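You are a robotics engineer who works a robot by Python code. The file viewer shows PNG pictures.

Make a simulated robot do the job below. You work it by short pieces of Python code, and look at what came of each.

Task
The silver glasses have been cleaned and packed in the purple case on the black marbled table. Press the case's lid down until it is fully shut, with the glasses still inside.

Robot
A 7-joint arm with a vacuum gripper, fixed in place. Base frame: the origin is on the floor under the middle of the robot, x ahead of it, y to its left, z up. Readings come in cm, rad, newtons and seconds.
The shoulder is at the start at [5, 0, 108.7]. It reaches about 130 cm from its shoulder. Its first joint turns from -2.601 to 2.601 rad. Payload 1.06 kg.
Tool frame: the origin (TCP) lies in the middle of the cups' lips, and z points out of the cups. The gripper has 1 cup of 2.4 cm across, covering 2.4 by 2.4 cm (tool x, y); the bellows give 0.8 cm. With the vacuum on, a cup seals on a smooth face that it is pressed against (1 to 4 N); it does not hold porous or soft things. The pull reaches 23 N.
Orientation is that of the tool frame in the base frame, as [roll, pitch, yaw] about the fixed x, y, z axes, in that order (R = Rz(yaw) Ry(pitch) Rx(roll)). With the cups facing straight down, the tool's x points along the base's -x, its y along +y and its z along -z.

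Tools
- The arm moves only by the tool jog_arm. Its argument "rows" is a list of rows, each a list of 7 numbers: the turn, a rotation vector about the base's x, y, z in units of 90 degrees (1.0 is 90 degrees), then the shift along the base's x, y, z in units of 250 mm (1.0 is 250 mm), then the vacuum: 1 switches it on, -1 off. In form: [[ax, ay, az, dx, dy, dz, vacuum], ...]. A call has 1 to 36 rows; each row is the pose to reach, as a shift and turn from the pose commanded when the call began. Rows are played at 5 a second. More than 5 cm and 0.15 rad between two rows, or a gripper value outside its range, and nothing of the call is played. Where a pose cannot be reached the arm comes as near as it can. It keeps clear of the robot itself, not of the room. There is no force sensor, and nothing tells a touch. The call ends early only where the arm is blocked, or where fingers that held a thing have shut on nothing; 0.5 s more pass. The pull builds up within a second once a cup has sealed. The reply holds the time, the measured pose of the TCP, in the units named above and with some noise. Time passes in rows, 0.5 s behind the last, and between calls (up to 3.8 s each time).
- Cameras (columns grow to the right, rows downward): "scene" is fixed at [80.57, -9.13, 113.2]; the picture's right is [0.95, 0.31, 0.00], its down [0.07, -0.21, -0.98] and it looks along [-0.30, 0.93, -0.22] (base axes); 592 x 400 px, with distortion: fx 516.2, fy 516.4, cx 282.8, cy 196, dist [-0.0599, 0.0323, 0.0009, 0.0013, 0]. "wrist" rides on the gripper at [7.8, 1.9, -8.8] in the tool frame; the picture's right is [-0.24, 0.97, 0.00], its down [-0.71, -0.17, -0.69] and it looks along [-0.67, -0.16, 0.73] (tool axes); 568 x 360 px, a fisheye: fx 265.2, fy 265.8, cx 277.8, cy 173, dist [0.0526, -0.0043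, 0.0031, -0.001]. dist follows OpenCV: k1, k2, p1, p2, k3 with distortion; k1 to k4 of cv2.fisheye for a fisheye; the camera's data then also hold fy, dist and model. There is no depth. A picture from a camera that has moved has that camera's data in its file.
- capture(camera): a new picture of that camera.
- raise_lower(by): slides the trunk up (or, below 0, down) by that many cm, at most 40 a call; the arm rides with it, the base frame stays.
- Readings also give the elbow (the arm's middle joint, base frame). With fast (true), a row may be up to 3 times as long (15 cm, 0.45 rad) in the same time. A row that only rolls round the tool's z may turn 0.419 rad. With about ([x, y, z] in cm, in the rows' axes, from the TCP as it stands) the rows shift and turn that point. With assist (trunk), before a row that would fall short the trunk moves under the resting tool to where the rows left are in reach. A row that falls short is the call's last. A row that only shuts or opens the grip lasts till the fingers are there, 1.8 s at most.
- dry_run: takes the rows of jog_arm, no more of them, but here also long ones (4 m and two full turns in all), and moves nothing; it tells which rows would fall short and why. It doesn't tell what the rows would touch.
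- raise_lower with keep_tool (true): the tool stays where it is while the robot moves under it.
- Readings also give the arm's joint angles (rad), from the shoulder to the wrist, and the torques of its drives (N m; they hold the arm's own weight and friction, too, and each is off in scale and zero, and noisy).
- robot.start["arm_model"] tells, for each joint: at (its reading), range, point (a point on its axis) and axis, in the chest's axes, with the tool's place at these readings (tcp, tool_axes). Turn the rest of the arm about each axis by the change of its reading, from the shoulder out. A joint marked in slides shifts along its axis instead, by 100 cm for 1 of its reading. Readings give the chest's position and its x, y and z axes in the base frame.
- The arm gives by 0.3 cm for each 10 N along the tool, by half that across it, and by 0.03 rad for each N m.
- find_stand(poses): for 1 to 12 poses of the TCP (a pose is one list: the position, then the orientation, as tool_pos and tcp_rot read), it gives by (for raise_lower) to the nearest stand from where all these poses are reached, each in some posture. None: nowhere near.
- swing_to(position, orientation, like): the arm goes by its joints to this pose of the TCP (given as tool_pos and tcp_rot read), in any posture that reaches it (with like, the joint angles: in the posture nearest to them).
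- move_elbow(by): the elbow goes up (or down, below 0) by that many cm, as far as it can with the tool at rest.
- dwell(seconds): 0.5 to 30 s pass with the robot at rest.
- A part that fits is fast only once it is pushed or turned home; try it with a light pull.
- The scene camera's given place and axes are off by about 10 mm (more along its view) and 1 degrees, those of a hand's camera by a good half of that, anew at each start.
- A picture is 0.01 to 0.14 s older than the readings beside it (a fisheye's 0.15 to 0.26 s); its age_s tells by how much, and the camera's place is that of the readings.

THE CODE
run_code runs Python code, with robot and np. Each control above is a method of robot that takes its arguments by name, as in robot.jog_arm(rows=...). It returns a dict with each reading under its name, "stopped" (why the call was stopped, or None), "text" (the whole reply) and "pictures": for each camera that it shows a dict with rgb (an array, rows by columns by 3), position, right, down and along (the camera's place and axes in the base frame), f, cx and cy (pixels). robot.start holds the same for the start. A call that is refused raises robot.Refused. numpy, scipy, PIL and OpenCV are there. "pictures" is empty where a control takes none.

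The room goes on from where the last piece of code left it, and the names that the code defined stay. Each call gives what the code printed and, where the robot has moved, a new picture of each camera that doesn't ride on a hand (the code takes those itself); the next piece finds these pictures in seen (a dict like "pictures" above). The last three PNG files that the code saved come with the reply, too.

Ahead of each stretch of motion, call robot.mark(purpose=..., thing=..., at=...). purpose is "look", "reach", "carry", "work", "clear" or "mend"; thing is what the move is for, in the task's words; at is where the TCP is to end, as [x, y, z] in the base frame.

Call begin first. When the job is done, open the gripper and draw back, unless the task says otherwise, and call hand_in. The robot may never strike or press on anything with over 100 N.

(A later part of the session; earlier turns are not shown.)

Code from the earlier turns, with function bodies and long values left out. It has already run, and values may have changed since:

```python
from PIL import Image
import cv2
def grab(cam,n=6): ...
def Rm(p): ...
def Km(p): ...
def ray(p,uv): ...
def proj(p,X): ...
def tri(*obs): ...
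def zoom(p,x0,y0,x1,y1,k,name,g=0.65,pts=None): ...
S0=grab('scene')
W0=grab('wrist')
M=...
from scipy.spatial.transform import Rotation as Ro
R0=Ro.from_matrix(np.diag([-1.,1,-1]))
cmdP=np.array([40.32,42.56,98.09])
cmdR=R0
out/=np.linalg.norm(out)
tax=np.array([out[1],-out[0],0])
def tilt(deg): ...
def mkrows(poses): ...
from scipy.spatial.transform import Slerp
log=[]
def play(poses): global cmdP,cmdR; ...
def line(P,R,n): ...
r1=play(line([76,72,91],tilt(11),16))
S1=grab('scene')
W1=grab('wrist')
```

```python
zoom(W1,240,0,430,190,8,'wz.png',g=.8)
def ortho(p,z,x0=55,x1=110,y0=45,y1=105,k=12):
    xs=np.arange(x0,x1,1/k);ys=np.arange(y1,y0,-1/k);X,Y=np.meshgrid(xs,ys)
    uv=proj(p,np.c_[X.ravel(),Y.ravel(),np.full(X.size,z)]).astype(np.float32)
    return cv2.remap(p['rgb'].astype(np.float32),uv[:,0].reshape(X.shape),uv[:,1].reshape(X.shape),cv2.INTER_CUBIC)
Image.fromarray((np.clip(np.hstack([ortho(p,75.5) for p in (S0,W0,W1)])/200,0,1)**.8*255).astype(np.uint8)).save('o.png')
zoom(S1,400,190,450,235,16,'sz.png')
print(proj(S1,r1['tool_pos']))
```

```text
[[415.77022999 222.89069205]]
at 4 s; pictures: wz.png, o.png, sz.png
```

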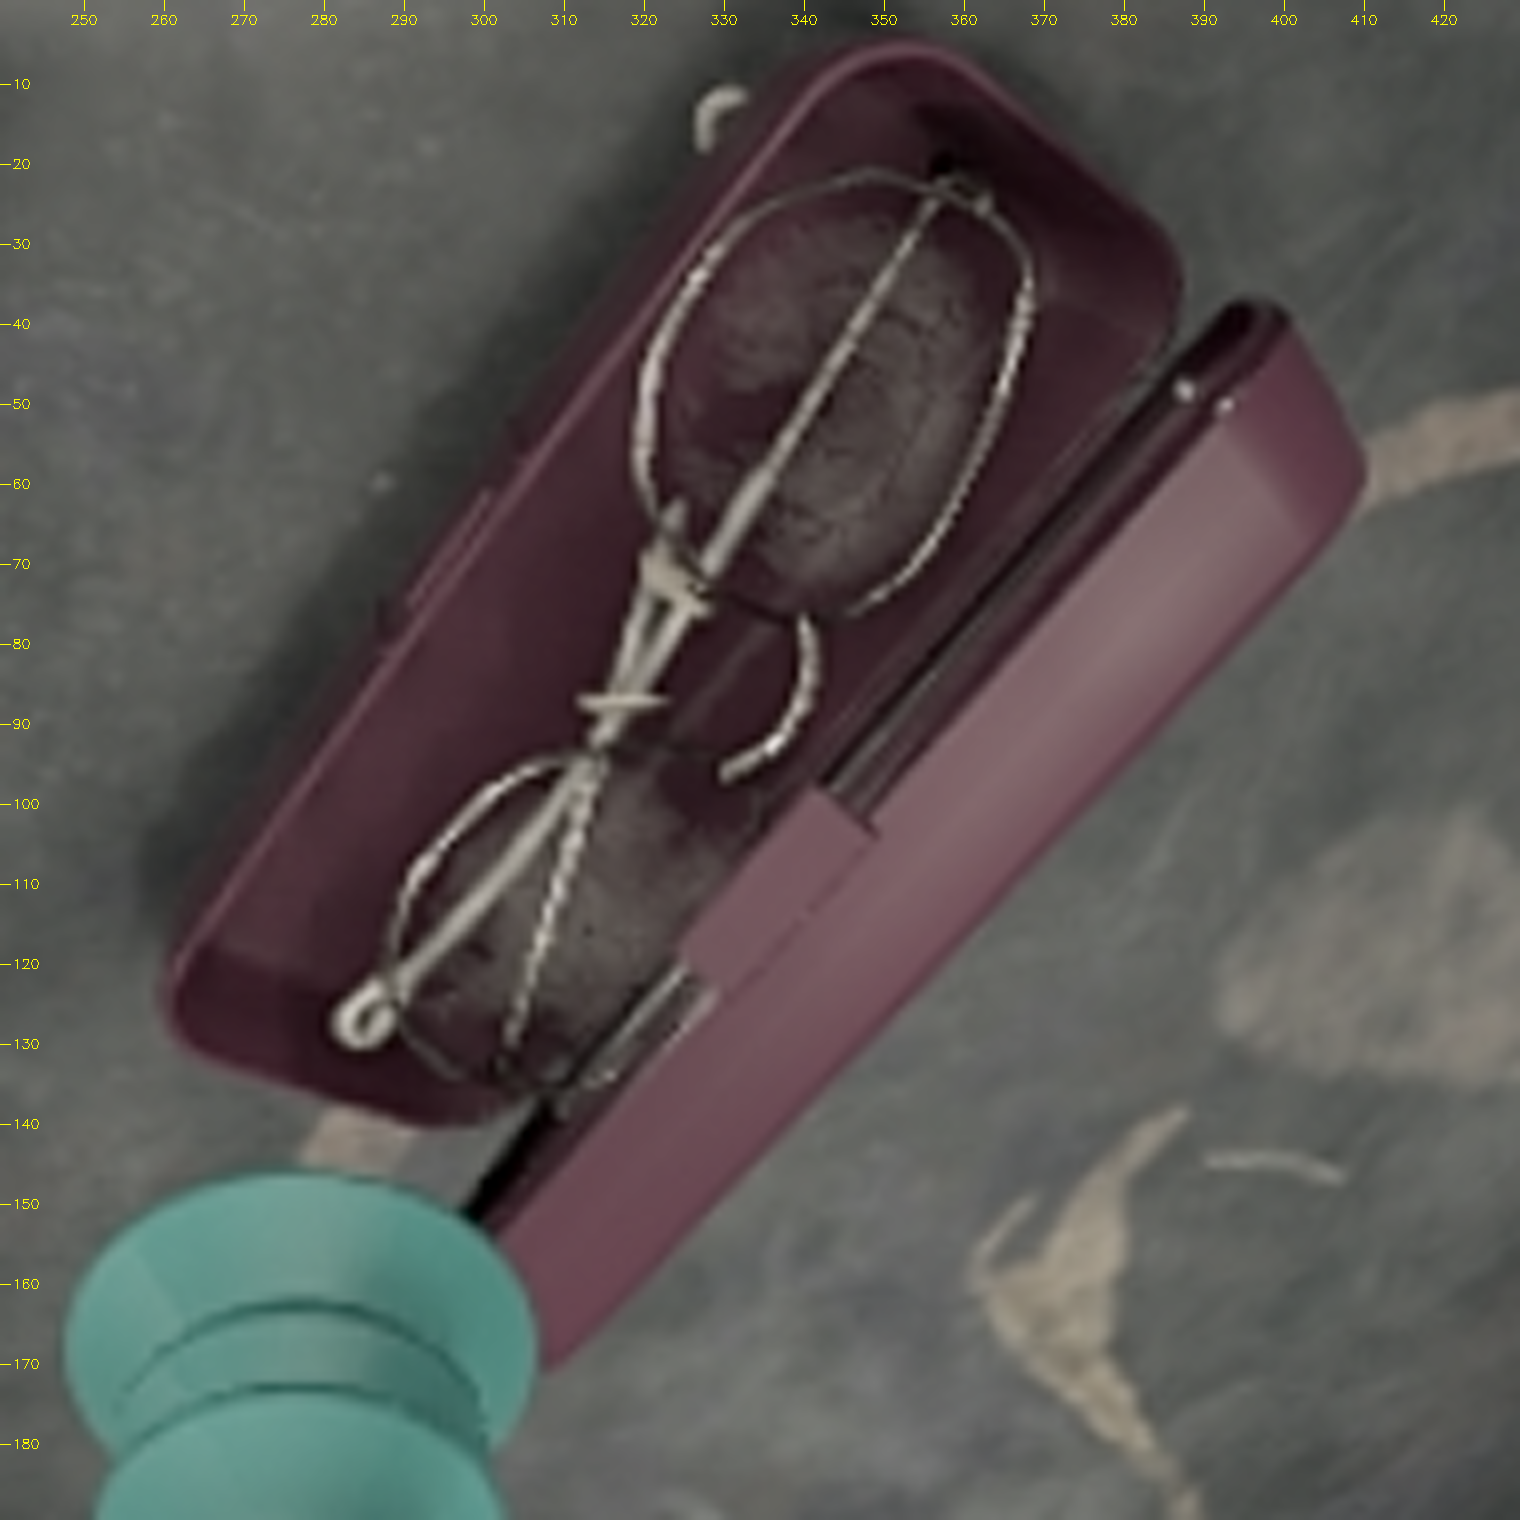

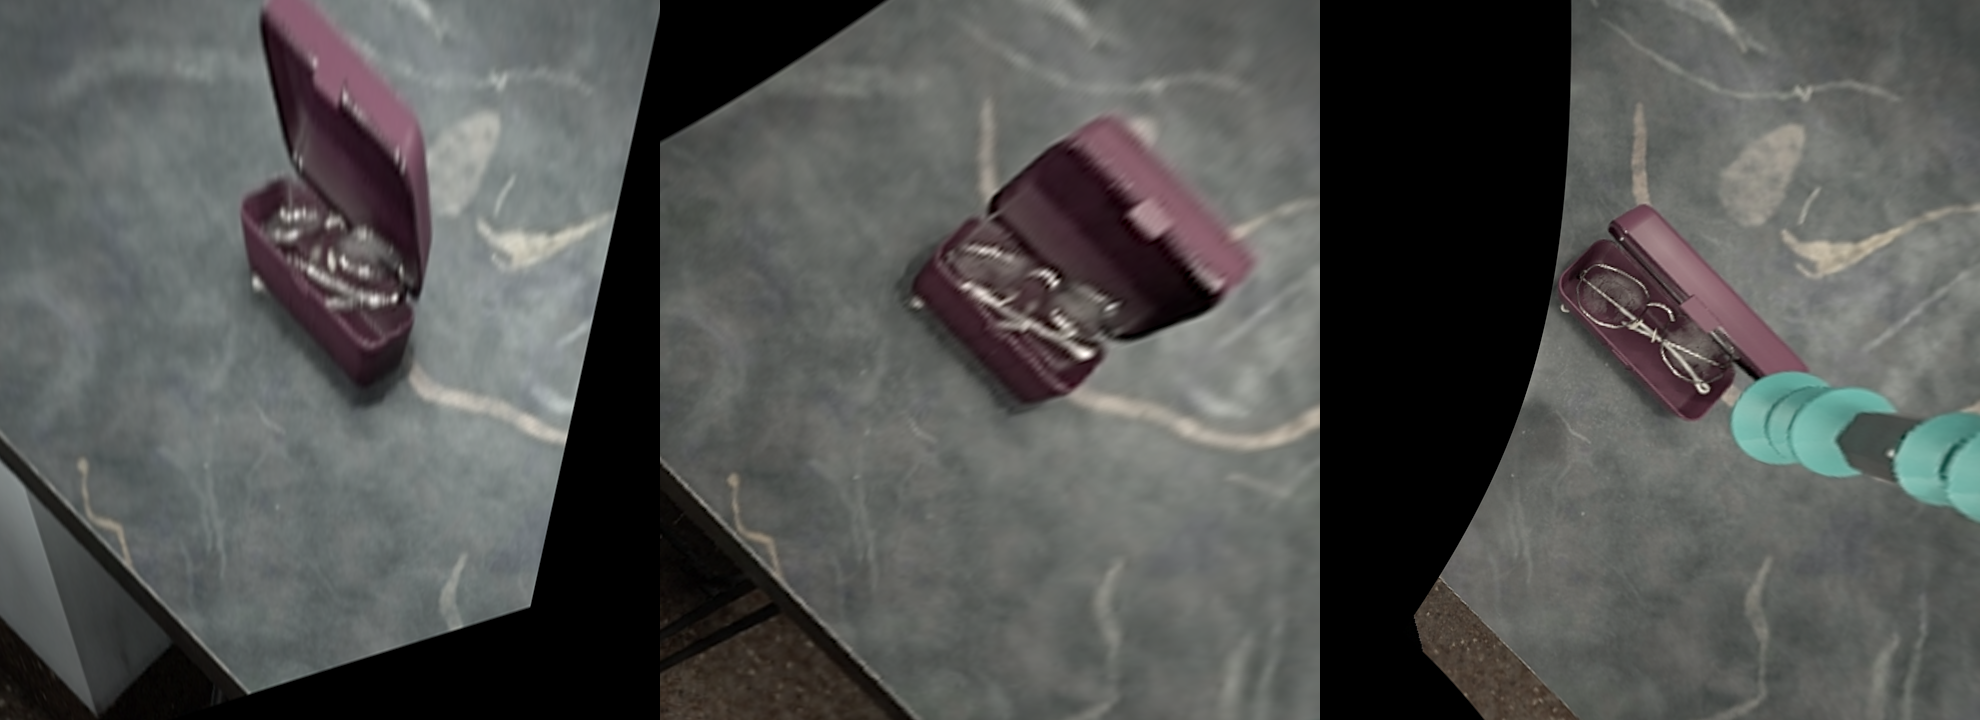

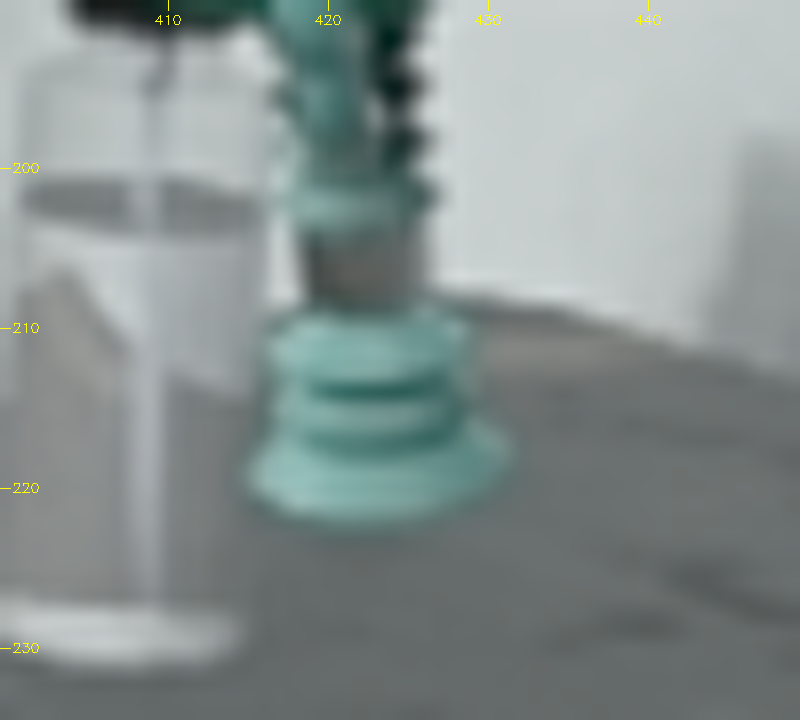

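```python
from scipy.optimize import least_squares
def o2w(u,v,z=75.5): return np.array([55+u/12,105-v/12,z])
O=[cv2.GaussianBlur(ortho(p,75.5).mean(2),(0,0),s) for p,s in ((S0,1),(W0,1),(W1,2))]
O=[o-cv2.GaussianBlur(o,(0,0),12) for o in O]
views=[S0,W0,W1]
tracks=[]
for (u,v,vs) in [(483,93,(0,1)),(435,42,(0,1)),(256,430,(0,1)),(346,513,(0,1)),(443,572,(0,1)),(200,530,(0,1)),(319,115,(1,)),(478,135,(0,)),(490,200,(0,)),(500,262,(0,)),(440,690,(1,)),(570,650,(1,)),(565,92,(0,1)),(300,35,(1,))]:
    h=22; T=O[2][v-h:v+h,u-h:u+h]; tr={2:proj(W1,o2w(u,v))[0]}
    for i in vs:
        m=24; P=np.pad(O[i],60); A=P[60+v-h-m:60+v+h+m,60+u-h-m:60+u+h+m]
        c=cv2.matchTemplate(A,T,cv2.TM_CCOEFF_NORMED); _,mx,_,l=cv2.minMaxLoc(c)
        print((u,v),i,round(mx,2),l[0]-m,l[1]-m)
        if mx>.65: tr[i]=proj(views[i],o2w(u+l[0]-m,v+l[1]-m))[0]
    if len(tr)>1: tracks.append(tr)
tracks+=[{0:np.array([318.5,317.]),1:np.array([441.7,143])},{0:np.array([329.5,334.7]),1:np.array([412.5,162])}]
free={'tabL':{0:(445.2,264.5),1:(488.7,227.6),2:(342,97.6)},'tabR':{0:(455.3,269),1:(479.3,233),2:(324.3,118.5)},'curl':{0:(483.5,303),1:(455,230),2:(284.7,126.7)},'bit':{0:(416,292.2),1:(487.3,188.7),2:(328.5,13)}}
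tcps=[([40.3,42.57,98.1],(113.5,198.2)),([76.0,71.99,91.06],(423.2,218.9))]
def adj(p,e):
    q=dict(p); R=Rm(p); u,_,vt=np.linalg.svd(R); R=u@vt
    q['position']=p['position']+e[3:6]@R; R2=Ro.from_rotvec(e[:3]).as_matrix()@R
    q['right'],q['down'],q['along']=R2; return q
def cams(x): return [adj(S0,x[:6]),adj(adj(W0,x[6:12]),np.r_[x[13:16],0,0,0]),adj(adj(W1,x[6:12]),np.r_[x[16:19],0,0,0])]
def res(x):
    C=cams(x); r=[x[:3]/.012,x[3:6]/np.array([.8,.8,1.4]),x[6:9]/.008,x[9:12]/.5,x[13:19]/.002]; k=19
    for tr in tracks:
        X=[x[k],x[k+1],x[12]];k+=2
        for i,uv in tr.items(): r.append((proj(C[i],X)[0]-uv)/.6)
    for tr in free.values():
        X=x[k:k+3];k+=3
        for i,uv in tr.items(): r.append((proj(C[i],X)[0]-uv)/.6)
    for X,uv in tcps: r.append((proj(C[0],X)[0]-uv)/.6)
    r.append((proj(C[2],tcps[1][0])[0]-(277.2,167.8))/2)
    return np.concatenate(r)
x0=np.r_[np.zeros(12),75.5,np.zeros(6),np.concatenate([tri(*[(views[i],uv) for i,uv in t.items()])[0][:2] for t in tracks]),np.concatenate([tri(*[(views[i],uv) for i,uv in t.items()])[0] for t in free.values()])]
sol=least_squares(res,x0,loss='soft_l1'); xs=sol.x
sd=np.sqrt(np.diag(np.linalg.inv(sol.jac.T@sol.jac)))
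np.set_printoptions(suppress=True,precision=3,linewidth=150)
print(xs[:19],sd[12]);print(xs[-12:].reshape(-1,3),sd[-12:]);print(res(xs).round(1))
```

```text
(483, 93) 0 0.96 15 -12
(483, 93) 1 0.94 11 -7
(435, 42) 0 0.87 15 -14
(435, 42) 1 0.92 10 -8
(256, 430) 0 0.68 14 -10
(256, 430) 1 0.67 5 0
(346, 513) 0 0.97 15 -6
(346, 513) 1 0.94 7 1
(443, 572) 0 0.98 15 -3
(443, 572) 1 0.96 10 1
(200, 530) 0 0.89 14 -8
(200, 530) 1 0.88 4 2
(319, 115) 1 0.98 8 -5
(478, 135) 0 0.98 15 -12
(490, 200) 0 0.97 15 -10
(500, 262) 0 0.98 15 -8
(440, 690) 1 0.95 10 4
(570, 650) 1 0.96 13 2
(565, 92) 0 0.9 14 -10
(565, 92) 1 0.9 13 -8
(300, 35) 1 0.87 8 -6
[ 0.008  0.003  0.008 -0.89   0.138  0.075 -0.005  0.001  0.006  0.167  0.034  0.389 75.009 -0.     0.     0.    -0.    -0.     0.   ] 0.10796934601297342
[[80.036 77.739 81.936]
 [81.702 76.097 81.88 ]
 [85.121 72.77  77.649]
 [75.359 79.234 75.492]] [0.136 0.128 0.138 0.134 0.124 0.129 0.187 0.136 0.148 0.131 0.142 0.147]
[  0.7   0.3   0.6  -1.1   0.2   0.1  -0.7   0.1   0.7   0.3   0.1   0.8  -0.1   0.    0.   -0.   -0.    0.1   0.   -0.   -0.    0.   -0.1   0.
   0.1  -0.1   0.   -0.1  -0.3   0.1  -0.   -0.3   0.3   0.   -0.1   0.3  -0.1  -0.2   0.2  -0.1   0.    0.1  -0.1  -0.2   0.3  -0.3  -0.1  -0.2
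   0.1   0.   -0.2  -0.1  -0.2   0.2  -0.1   0.1   0.2  -0.1   0.1  -0.1   0.1   0.2   0.   -0.    0.    0.1  -0.   -0.    0.   -0.1  -0.    0.1
   0.1  -0.1   0.    0.1   0.   -0.1   0.1  -0.1   0.1   0.2  -0.1  -0.1  -0.1   0.1   0.2  -0.2  -0.1  -0.1   0.    0.2   0.1  -0.6  -0.4  -0.1
   0.7  -0.6  -0.   -0.1  -0.2  -0.3   0.7  -0.1   0.6   0.9  -0.2  -0.5 -13.5   0.6  -0.5  -0.4   0.5   1.2  -0.5   0.2   0.5  -0.3  -0.1   0.4
  -0.1   0.3  -0.5   0.2   0.5   0.8]
at 4 s; pictures: none, as the robot has not moved
```

```python
C=cams(xs)
def rr(L,Wd,rc,n=14):
    pts=[]
    for (sx,sy,a0) in ((1,1,0),(-1,1,90),(-1,-1,180),(1,-1,270)):
        for a in np.radians(np.linspace(a0,a0+90,n)): pts.append([sx*(L/2-rc)+rc*np.cos(a),sy*(Wd/2-rc)+rc*np.sin(a)])
    return np.array(pts)
def model(m,th=None):
    cx,cy,yaw,L,Wd,rc,hb,hl,t0,tp,hr=m; th=t0 if th is None else th
    o=np.array([np.cos(yaw),np.sin(yaw),0]); a=np.array([o[1],-o[0],0]); z=np.array([0,0,1.]); c=np.array([cx,cy,75.0])
    def base(q,h): return c+q[:,:1]*a+q[:,1:]*o+h*z
    def lid(q,h):
        r=q[:,1:]-Wd/2-hr
        return c+q[:,:1]*a+(Wd/2+hr+r*np.cos(th)+h*np.sin(th))*o+(hb-r*np.sin(th)+h*np.cos(th))*z
    q=rr(L,Wd,rc); q2=rr(L-2*tp,Wd-2*tp,max(rc-tp,.2))
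    return dict(rim=base(q,hb),bot=base(q2,0),lrim=lid(q,0),ltop=lid(q2,hl))
def dpoly(P,uv):
    A=P;B=np.roll(P,-1,0);d=B-A;out_=[]
    for p in np.array(uv,float):
        t=np.clip(((p-A)*d).sum(1)/((d*d).sum(1)+1e-12),0,1); dist=np.linalg.norm(A+t[:,None]*d-p,axis=1).min()
        out_.append(dist*(1 if cv2.pointPolygonTest(P.astype(np.float32),(float(p[0]),float(p[1])),False)<0 else -1))
    return np.array(out_)
from scipy.spatial import ConvexHull
def px(l,x0,y0,k): return np.array(l,float)/k-.5+[x0,y0]
obs=[(0,('rim','bot'),px([(145,490),(160,570),(300,672),(500,790),(700,905),(850,958),(1000,938),(1100,868),(1133,825),(250,453),(370,444)],400,240,12)),
(0,('rim',),px([(250,548),(600,737),(750,822),(880,866),(1050,848)],400,240,12)),
(0,('lrim','ltop'),px([(303,182),(360,310),(420,127),(600,193),(800,280),(1000,372),(1110,445),(1165,555),(1208,655),(1180,740),(1150,780)],400,240,12)),
(0,('lrim',),px([(430,222),(850,415),(1050,520),(1120,630),(600,520)],400,240,12)),
(2,('rim',),px([(900,40),(1050,135),(1150,222),(1184,290),(750,165),(600,352),(330,715),(220,880),(163,990),(250,1078),(440,1130)],240,0,8)),
(2,('lrim','ltop'),px([(1250,297),(1330,385),(1366,470),(1250,630),(1000,905),(700,1220),(580,1345),(1100,448),(900,675),(500,1170)],240,0,8)),
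(2,('lrim',),px([(1150,497),(950,720),(620,1110)],240,0,8)),
(1,('rim','bot'),px([(890,203),(700,335),(500,485),(305,650),(305,720),(390,768),(980,255),(1025,315)],420,170,12)),
(1,('lrim','ltop'),px([(1040,358),(1110,445),(1138,550),(1000,678),(800,815),(530,972),(440,920),(424,820)],420,170,12)),
(1,('lrim',),px([(1000,605),(600,880)],420,170,12))]
def mres(m):
    Mo=model(m);r=[]
    for i,ks,uv in obs:
        P=proj(C[i],np.vstack([Mo[k] for k in ks]))
        if len(ks)>1: P=P[ConvexHull(P).vertices]
        r.append(dpoly(P,uv))
    return np.concatenate(r+[[m[10]/.3]])
ms=least_squares(mres,[81.6,77.3,.79,16,6,1.3,2.2,1.8,1.0,.3,0.1],loss='soft_l1'); m=ms.x
print(m,np.degrees(m[[2,8]]),mres(m).round(1))
def dense(P): 
    B=np.roll(P,-1,0); return np.vstack([np.linspace(a,b,max(1,int(np.linalg.norm(a-b)/.15)),endpoint=False) for a,b in zip(P,B)])
def ov(m,th=None): return [(dense(P),c) for P,c in zip(model(m,th).values(),[(0,255,0),(0,255,255),(255,255,0),(255,80,80)])]
zoom(C[0],400,240,510,330,10,'sz.png',pts=ov(m)); zoom(C[2],240,0,430,190,6,'wz.png',pts=ov(m)); zoom(C[1],420,170,540,270,9,'w0.png',pts=ov(m))
```

```text
[81.292 77.343  0.773 15.206  5.95   1.385  2.053  1.763  1.035  0.767 -0.007] [44.311 59.303] [ 0.2  0.8 -1.7 -1.3 -1.1 -2.9 -1.6 -0.3  0.2  0.3 -0.8 -1.2 -1.2 -0.9 -0.9  0.4  0.2 -0.   0.6  0.7  0.6  0.2 -1.  -0.5  0.8  0.8  0.3 -1.3 -1.6
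 -0.9  0.3  0.2 -0.1 -0.3 -0.5 -0.9 -0.7  0.8  1.5  0.5  0.3  1.2 -1.   0.1  1.1  0.7 -0.4  0.2 -0.4 -0.7  0.1  0.7 -1.1  0.3 -0.2  1.  -0.8 -1.7
 -1.7  0.   0.2 -0.3 -0.2 -0.5  0.1 -0.3  0.2  0.6  0.8 -0.1 -0.1 -0.   0.1  0.3 -0. ]
at 4 s; pictures: sz.png, wz.png, w0.png
```

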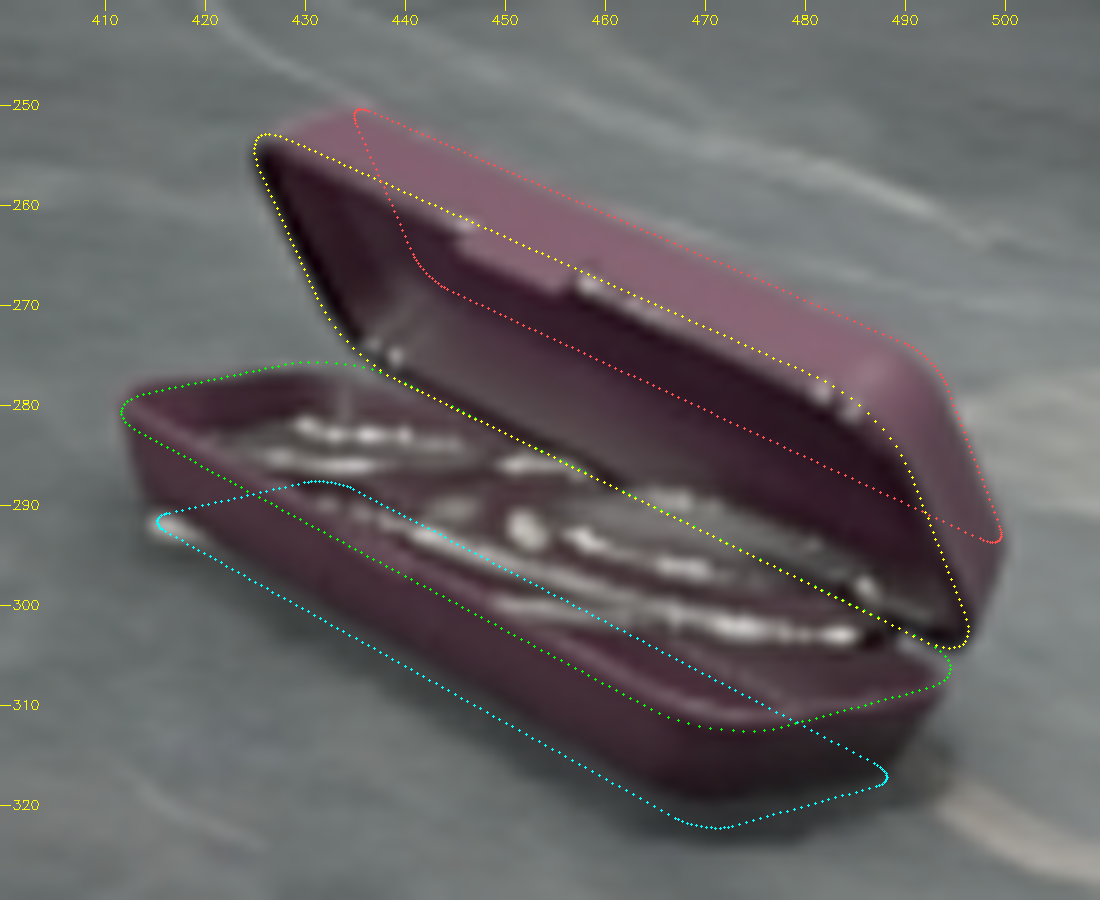

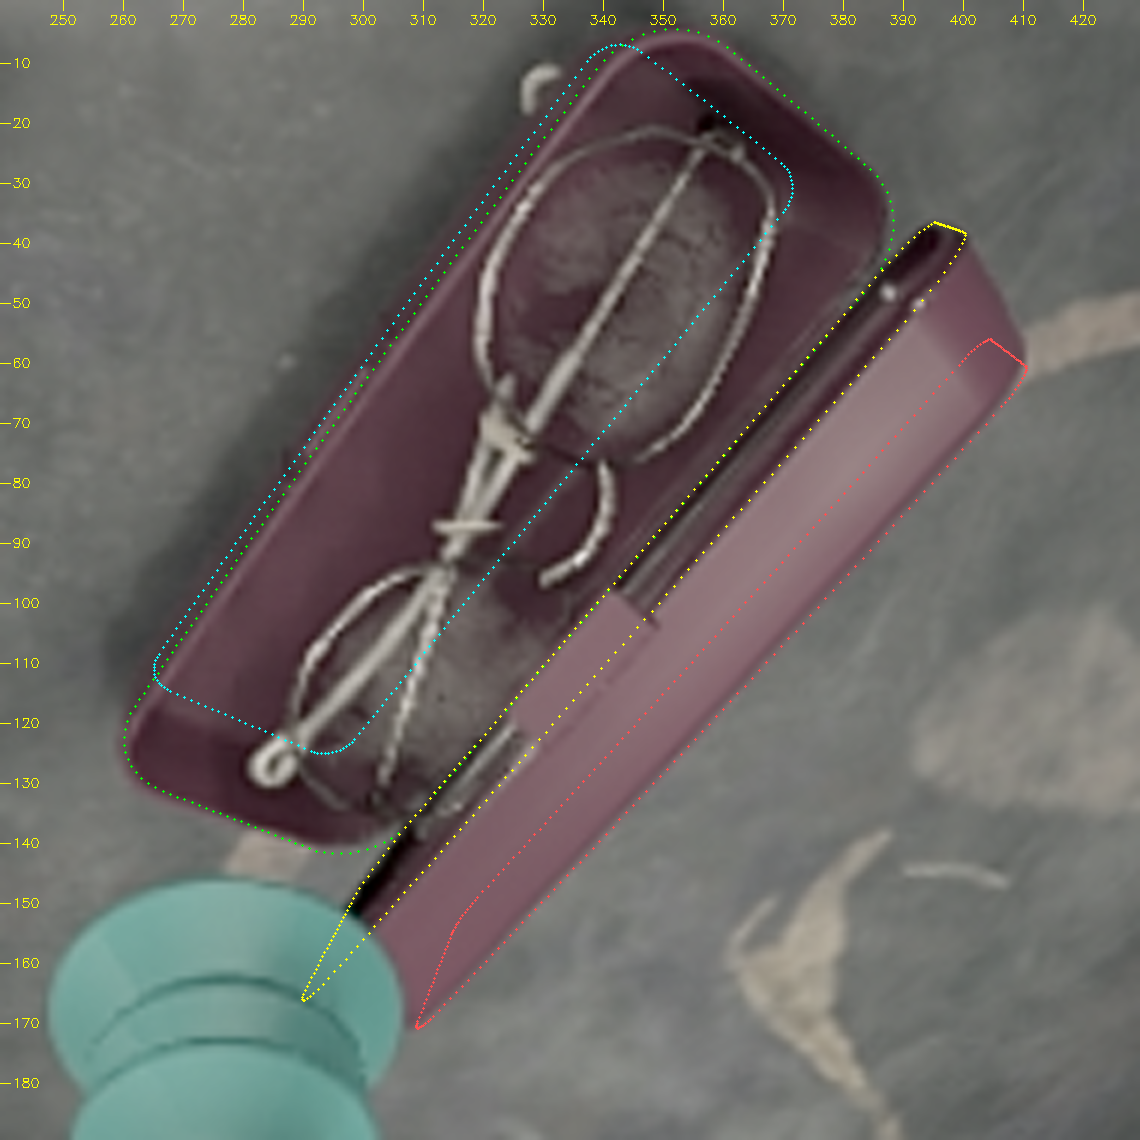

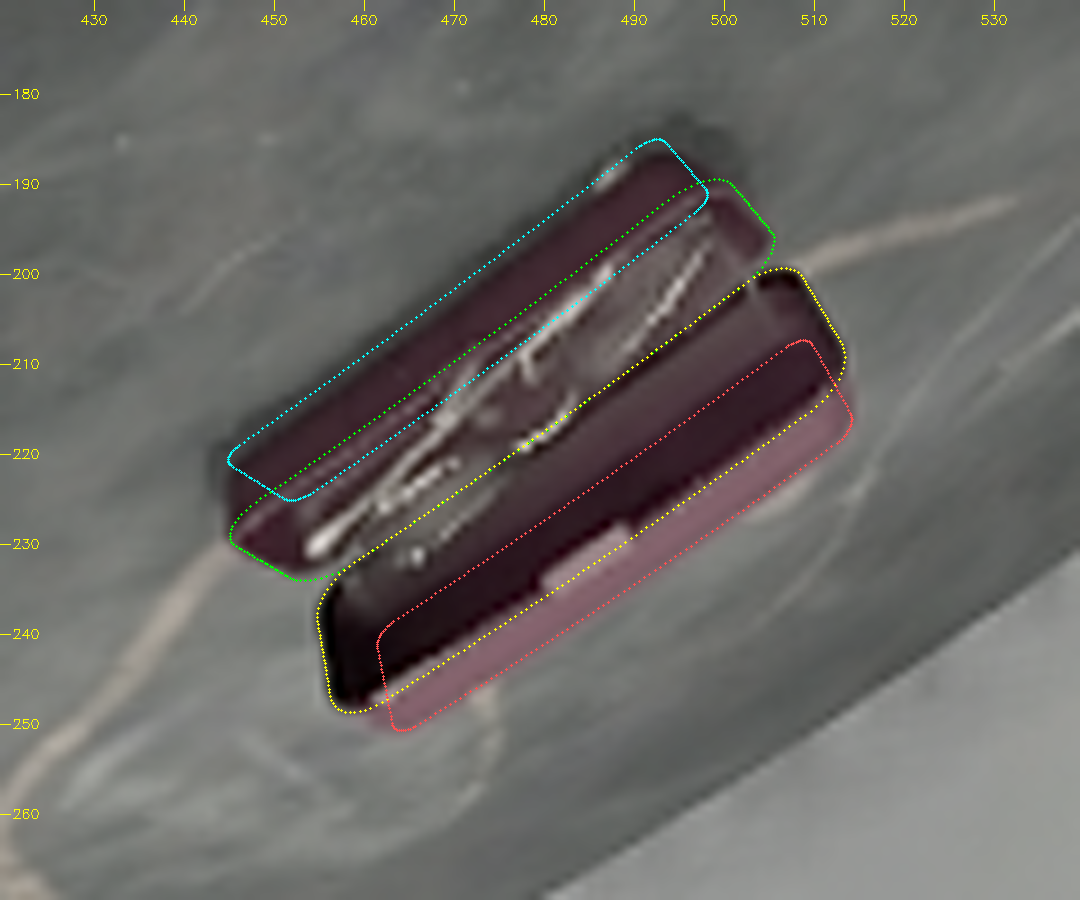

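```python
o=np.array([np.cos(m[2]),np.sin(m[2]),0]); Z=np.array([0,0,1.]); H=np.array([m[0],m[1],75+m[6]])+o*m[4]/2
def cup(th,s,h,tau):
    t=np.radians(th);u=np.radians(tau)
    return H+o*(-s*np.cos(t)+h*np.sin(t)+1.25*np.cos(u))+Z*(s*np.sin(t)+h*np.cos(t)+1.25*np.sin(u)), tilt(tau)
Pe,Re=cup(59.3,4.35,1.76+.7,11); print(H,Pe)
P0=cmdP.copy(); P1=P0+(Pe-P0)*[.55,.55,.1]; P2=Pe+Z*5.5+o*.3
n=10; poses=[]
for t in np.arange(1,n+1)/n:
    a=t*t*(3-2*t); poses.append(((1-a)**3*P0+3*a*(1-a)**2*P1+3*a*a*(1-a)*P2+a**3*Pe,Re))
print(np.array([[(p-H)@o,p[2]] for p,_ in poses]))
d=robot.dry_run(rows=mkrows(poses+[cup(t,4.6,1.76,11*t/59) for t in (59,50,40,30,20,10,0)]))['text'];print(d)
if d.startswith('every'):
    robot.mark(purpose='reach',thing="the purple case's lid",at=Pe.tolist())
    r2=play(poses)
    S2=adj(grab('scene'),xs[:6]);W2=adj(grab('wrist'),xs[6:12])
    zoom(S2,400,220,520,330,9,'sz.png',pts=ov(m)); zoom(W2,120,0,440,280,4,'wz.png',pts=ov(m))
```

```text
[83.421 79.422 77.053] [84.223 80.205 82.288]
[[-9.96  90.923]
 [-8.535 90.679]
 [-6.525 90.213]
 [-4.285 89.46 ]
 [-2.178 88.38 ]
 [-0.511 86.995]
 [ 0.55  85.427]
 [ 1.032 83.903]
 [ 1.133 82.742]
 [ 1.121 82.288]]
every row is in reach
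time: 6.0
tool_pos: [84.2, 80.25, 82.32]
tcp_rot: [3.008, 0.135, 3.132]
joint angles: [-0.792, 1.503, 0.307, 0.307, -0.002, -1.312, 0.794]
joint torques: [-0.9, 32.1, -2.97, -1.52, 0.05, 0.17, -0.18]
elbow: [74.63, 70.44, 102.1]
joints allow a turn about the tool's z of: [2.094, -3.665]
trunk travel left (down, up): [-58.2, 12.8]
chest position: [0.06, 0.03, 108.6]
chest axes: [[1.0, 0.0, 0.0], [0.0, 1.0, -0.0002], [0.0, 0.0002, 1.0]]
cmd [84.22 80.2  82.29] stopped None
at 6 s; pictures: scene, sz.png, wz.png
```

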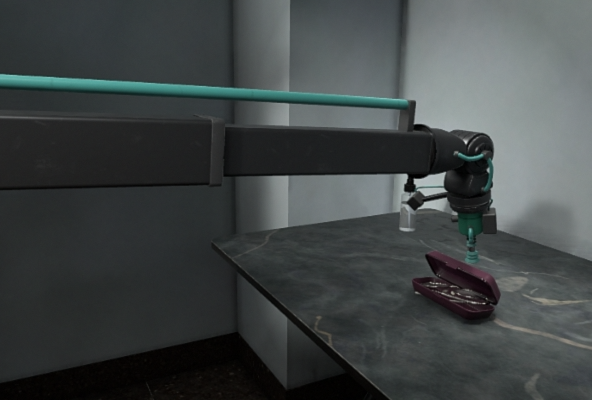

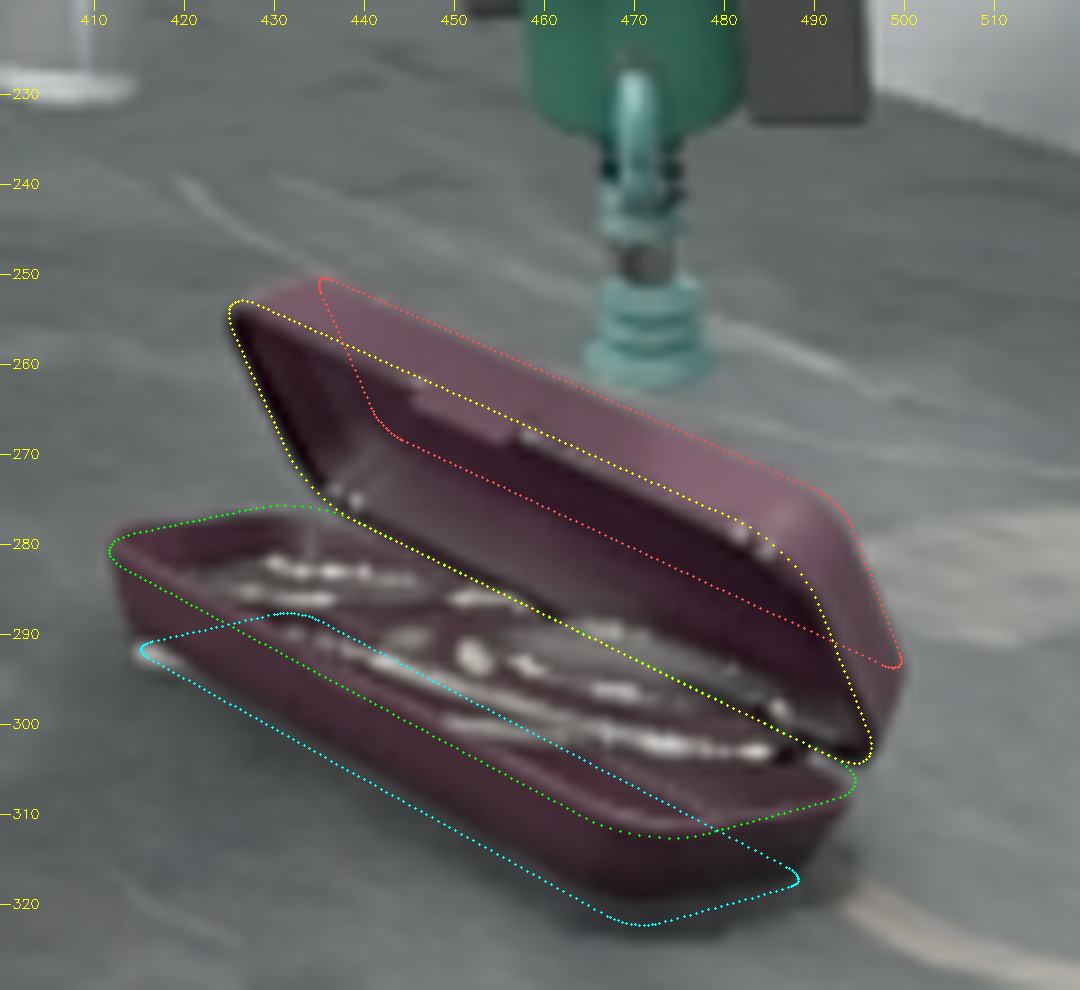

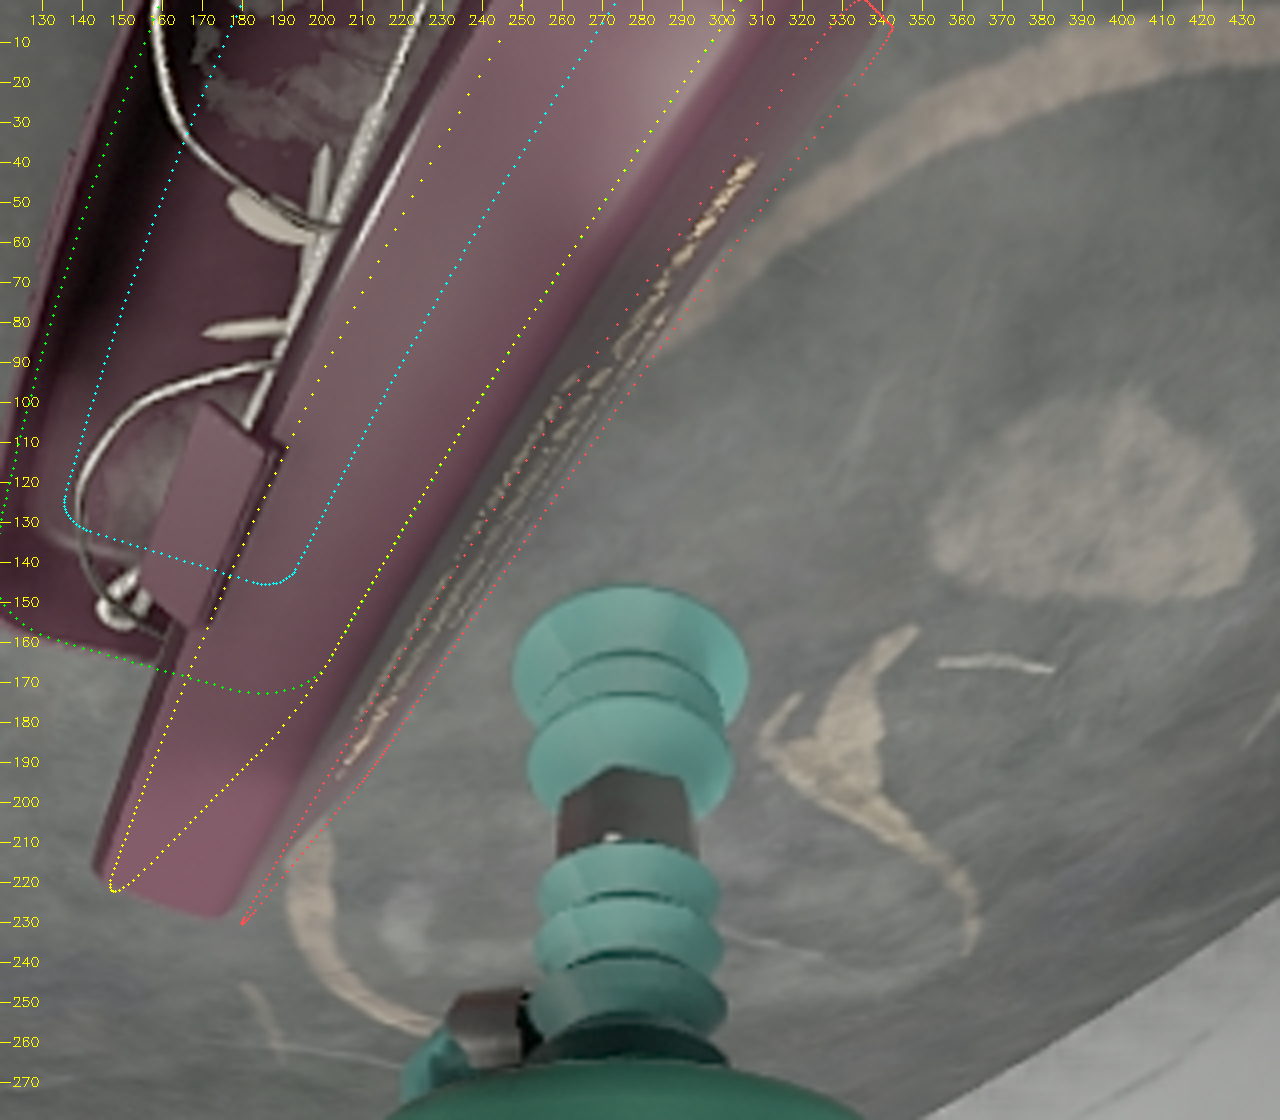

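```python
def tau(t): return float(np.clip(11*(t-8)/50,0,11))
poses=[cup(59.3,4.35,2.15,11),cup(59,4.35,1.72,11)]+[cup(t,4.35,1.7,tau(t)) for t in (55,50,44,38,33,30)]
robot.mark(purpose='work',thing="the purple case's lid",at=poses[-1][0].tolist())
r3=play(poses)
S3=adj(grab('scene'),xs[:6]);W3=adj(grab('wrist'),xs[6:12])
zoom(S3,400,220,520,330,9,'sz.png',pts=ov(m,np.radians(30))); zoom(W3,120,0,440,280,4,'wz.png',pts=ov(m,np.radians(30)))
```

```text
time: 7.9
tool_pos: [82.27, 78.13, 80.82]
tcp_rot: [3.08, 0.062, 3.139]
joint angles: [-0.792, 1.491, 0.304, 0.304, -0.002, -1.403, 0.794]
joint torques: [-0.73, 31.96, -2.96, -1.95, -0.02, 0.05, -0.14]
elbow: [74.0, 69.95, 101.25]
joints allow a turn about the tool's z of: [2.094, -3.665]
trunk travel left (down, up): [-58.2, 12.8]
chest position: [0.05, 0.03, 108.6]
chest axes: [[1.0, 0.0, 0.0001], [0.0, 1.0, -0.0002], [-0.0001, 0.0002, 1.0]]
cmd [82.22 78.25 80.81] stopped None
at 8 s; pictures: scene, sz.png, wz.png
```

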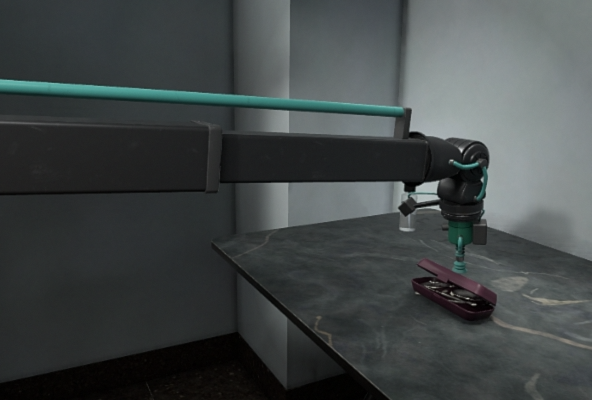

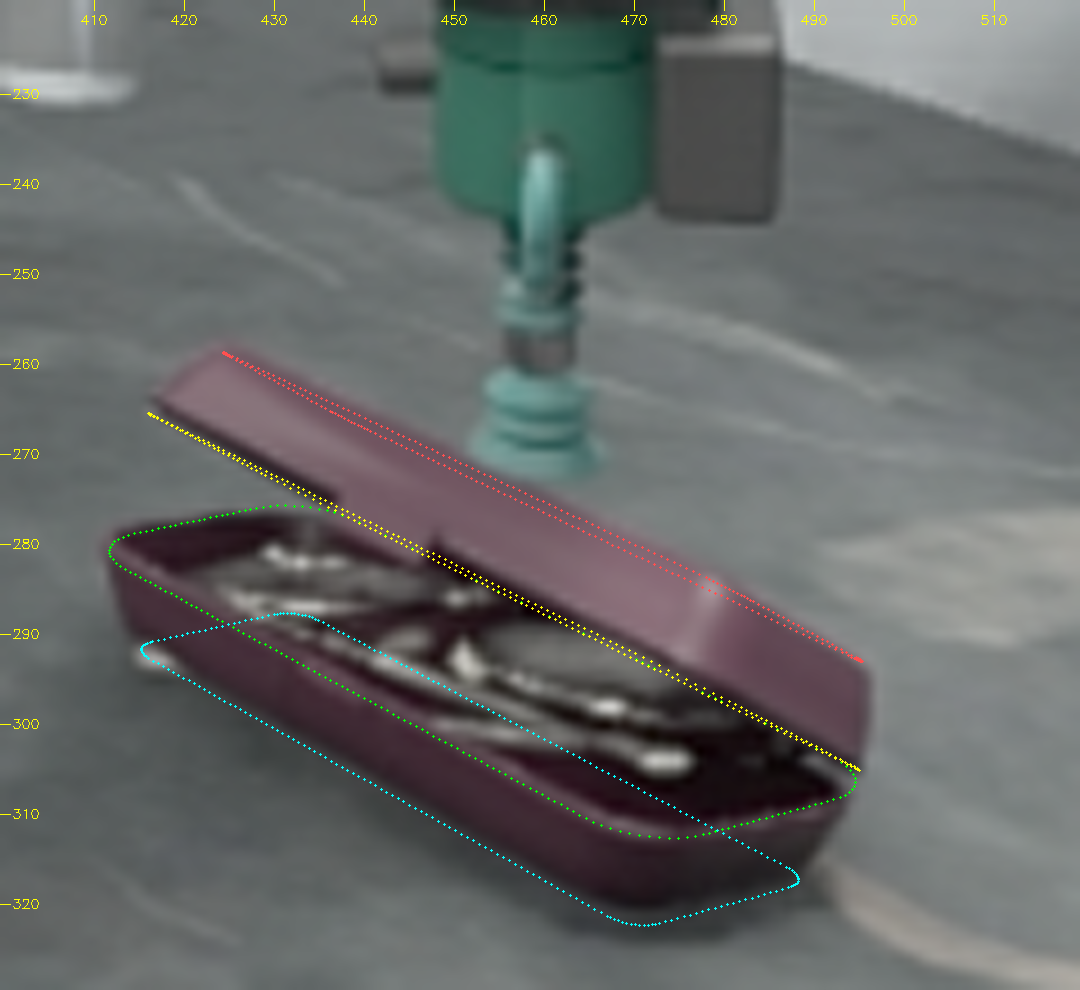

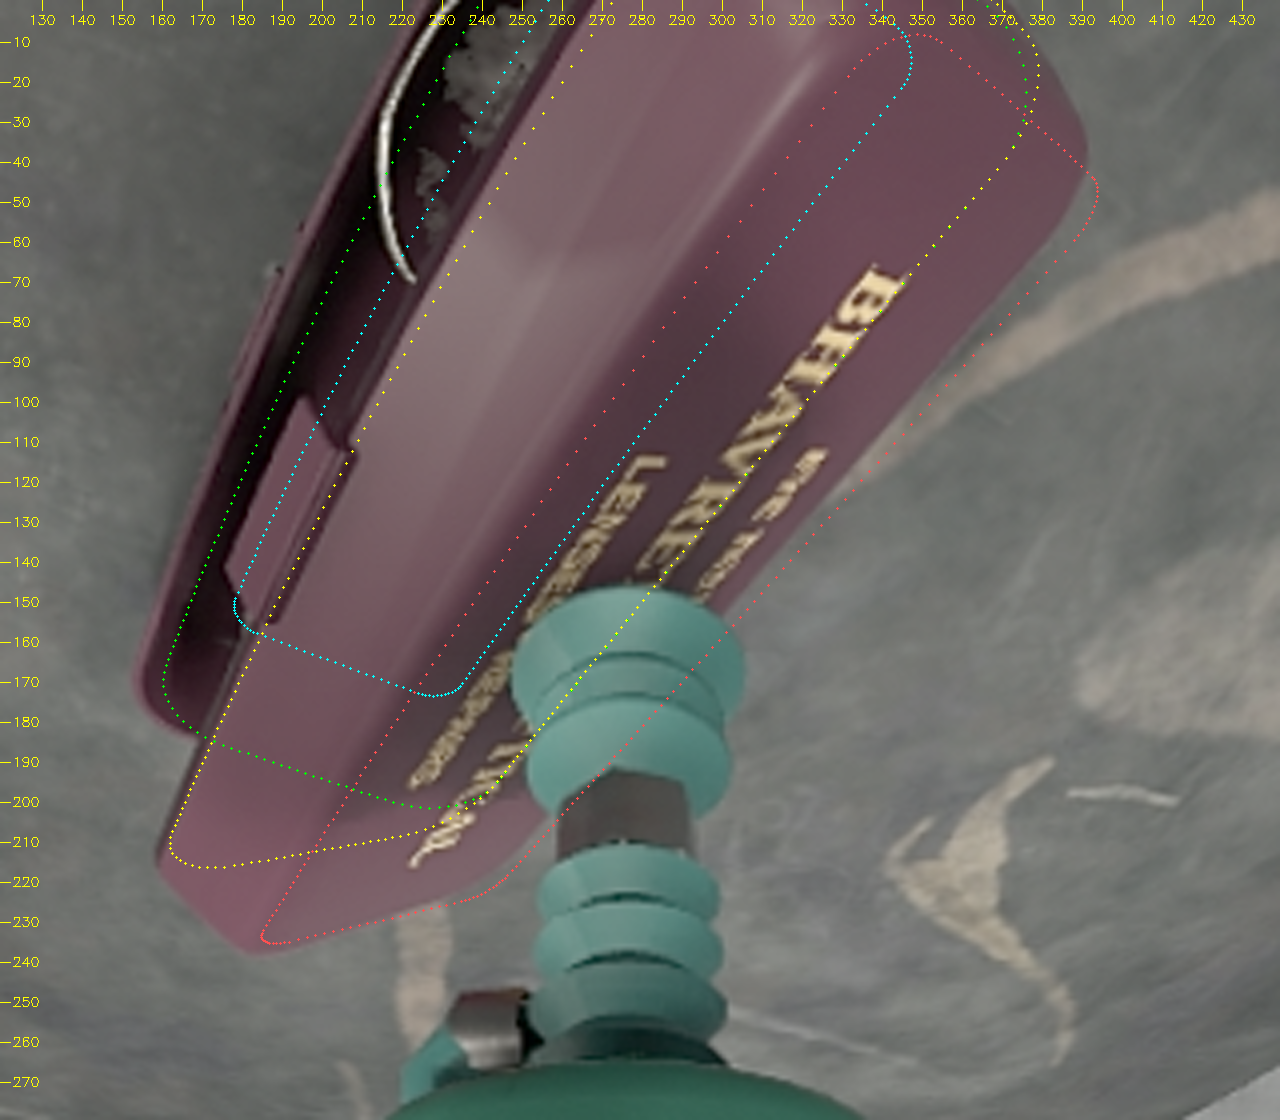

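```python
poses=[cup(t,s,1.7,tau(t)) for t,s in ((27,4.38),(22,4.47),(16,4.58),(10,4.7),(4,4.78),(0,4.8))]
Pc=poses[-1][0].copy()
poses+=[(np.r_[Pc[:2],z],tilt(0)) for z in (78.4,78.1,77.9,77.8)]
robot.mark(purpose='work',thing="the purple case's lid",at=poses[-1][0].tolist())
r4=play(poses)
S4=adj(grab('scene'),xs[:6]);W4=adj(grab('wrist'),xs[6:12])
zoom(S4,400,240,510,330,11,'sz.png'); zoom(W4,140,0,460,280,4,'wz.png',pts=ov(m,0)); zoom(S4,400,240,510,330,9,'so.png',pts=ov(m,0))
```

```text
time: 10.1
tool_pos: [80.85, 76.96, 78.17]
tcp_rot: [-3.14, -0.001, -3.142]
joint angles: [-0.792, 1.466, 0.304, 0.304, 0.002, -1.47, 0.792]
joint torques: [-1.21, 22.34, -4.51, -4.35, 0.19, -0.19, -0.16]
elbow: [73.97, 69.98, 98.56]
joints allow a turn about the tool's z of: [2.094, -3.665]
trunk travel left (down, up): [-58.2, 12.8]
chest position: [-0.03, -0.05, 108.7]
chest axes: [[1.0, 0.0, 0.0006], [0.0, 1.0, 0.0005], [-0.0006, -0.0005, 1.0]]
cmd [80.88 76.94 77.8 ] stopped None
at 10 s; pictures: scene, sz.png, wz.png, so.png
```

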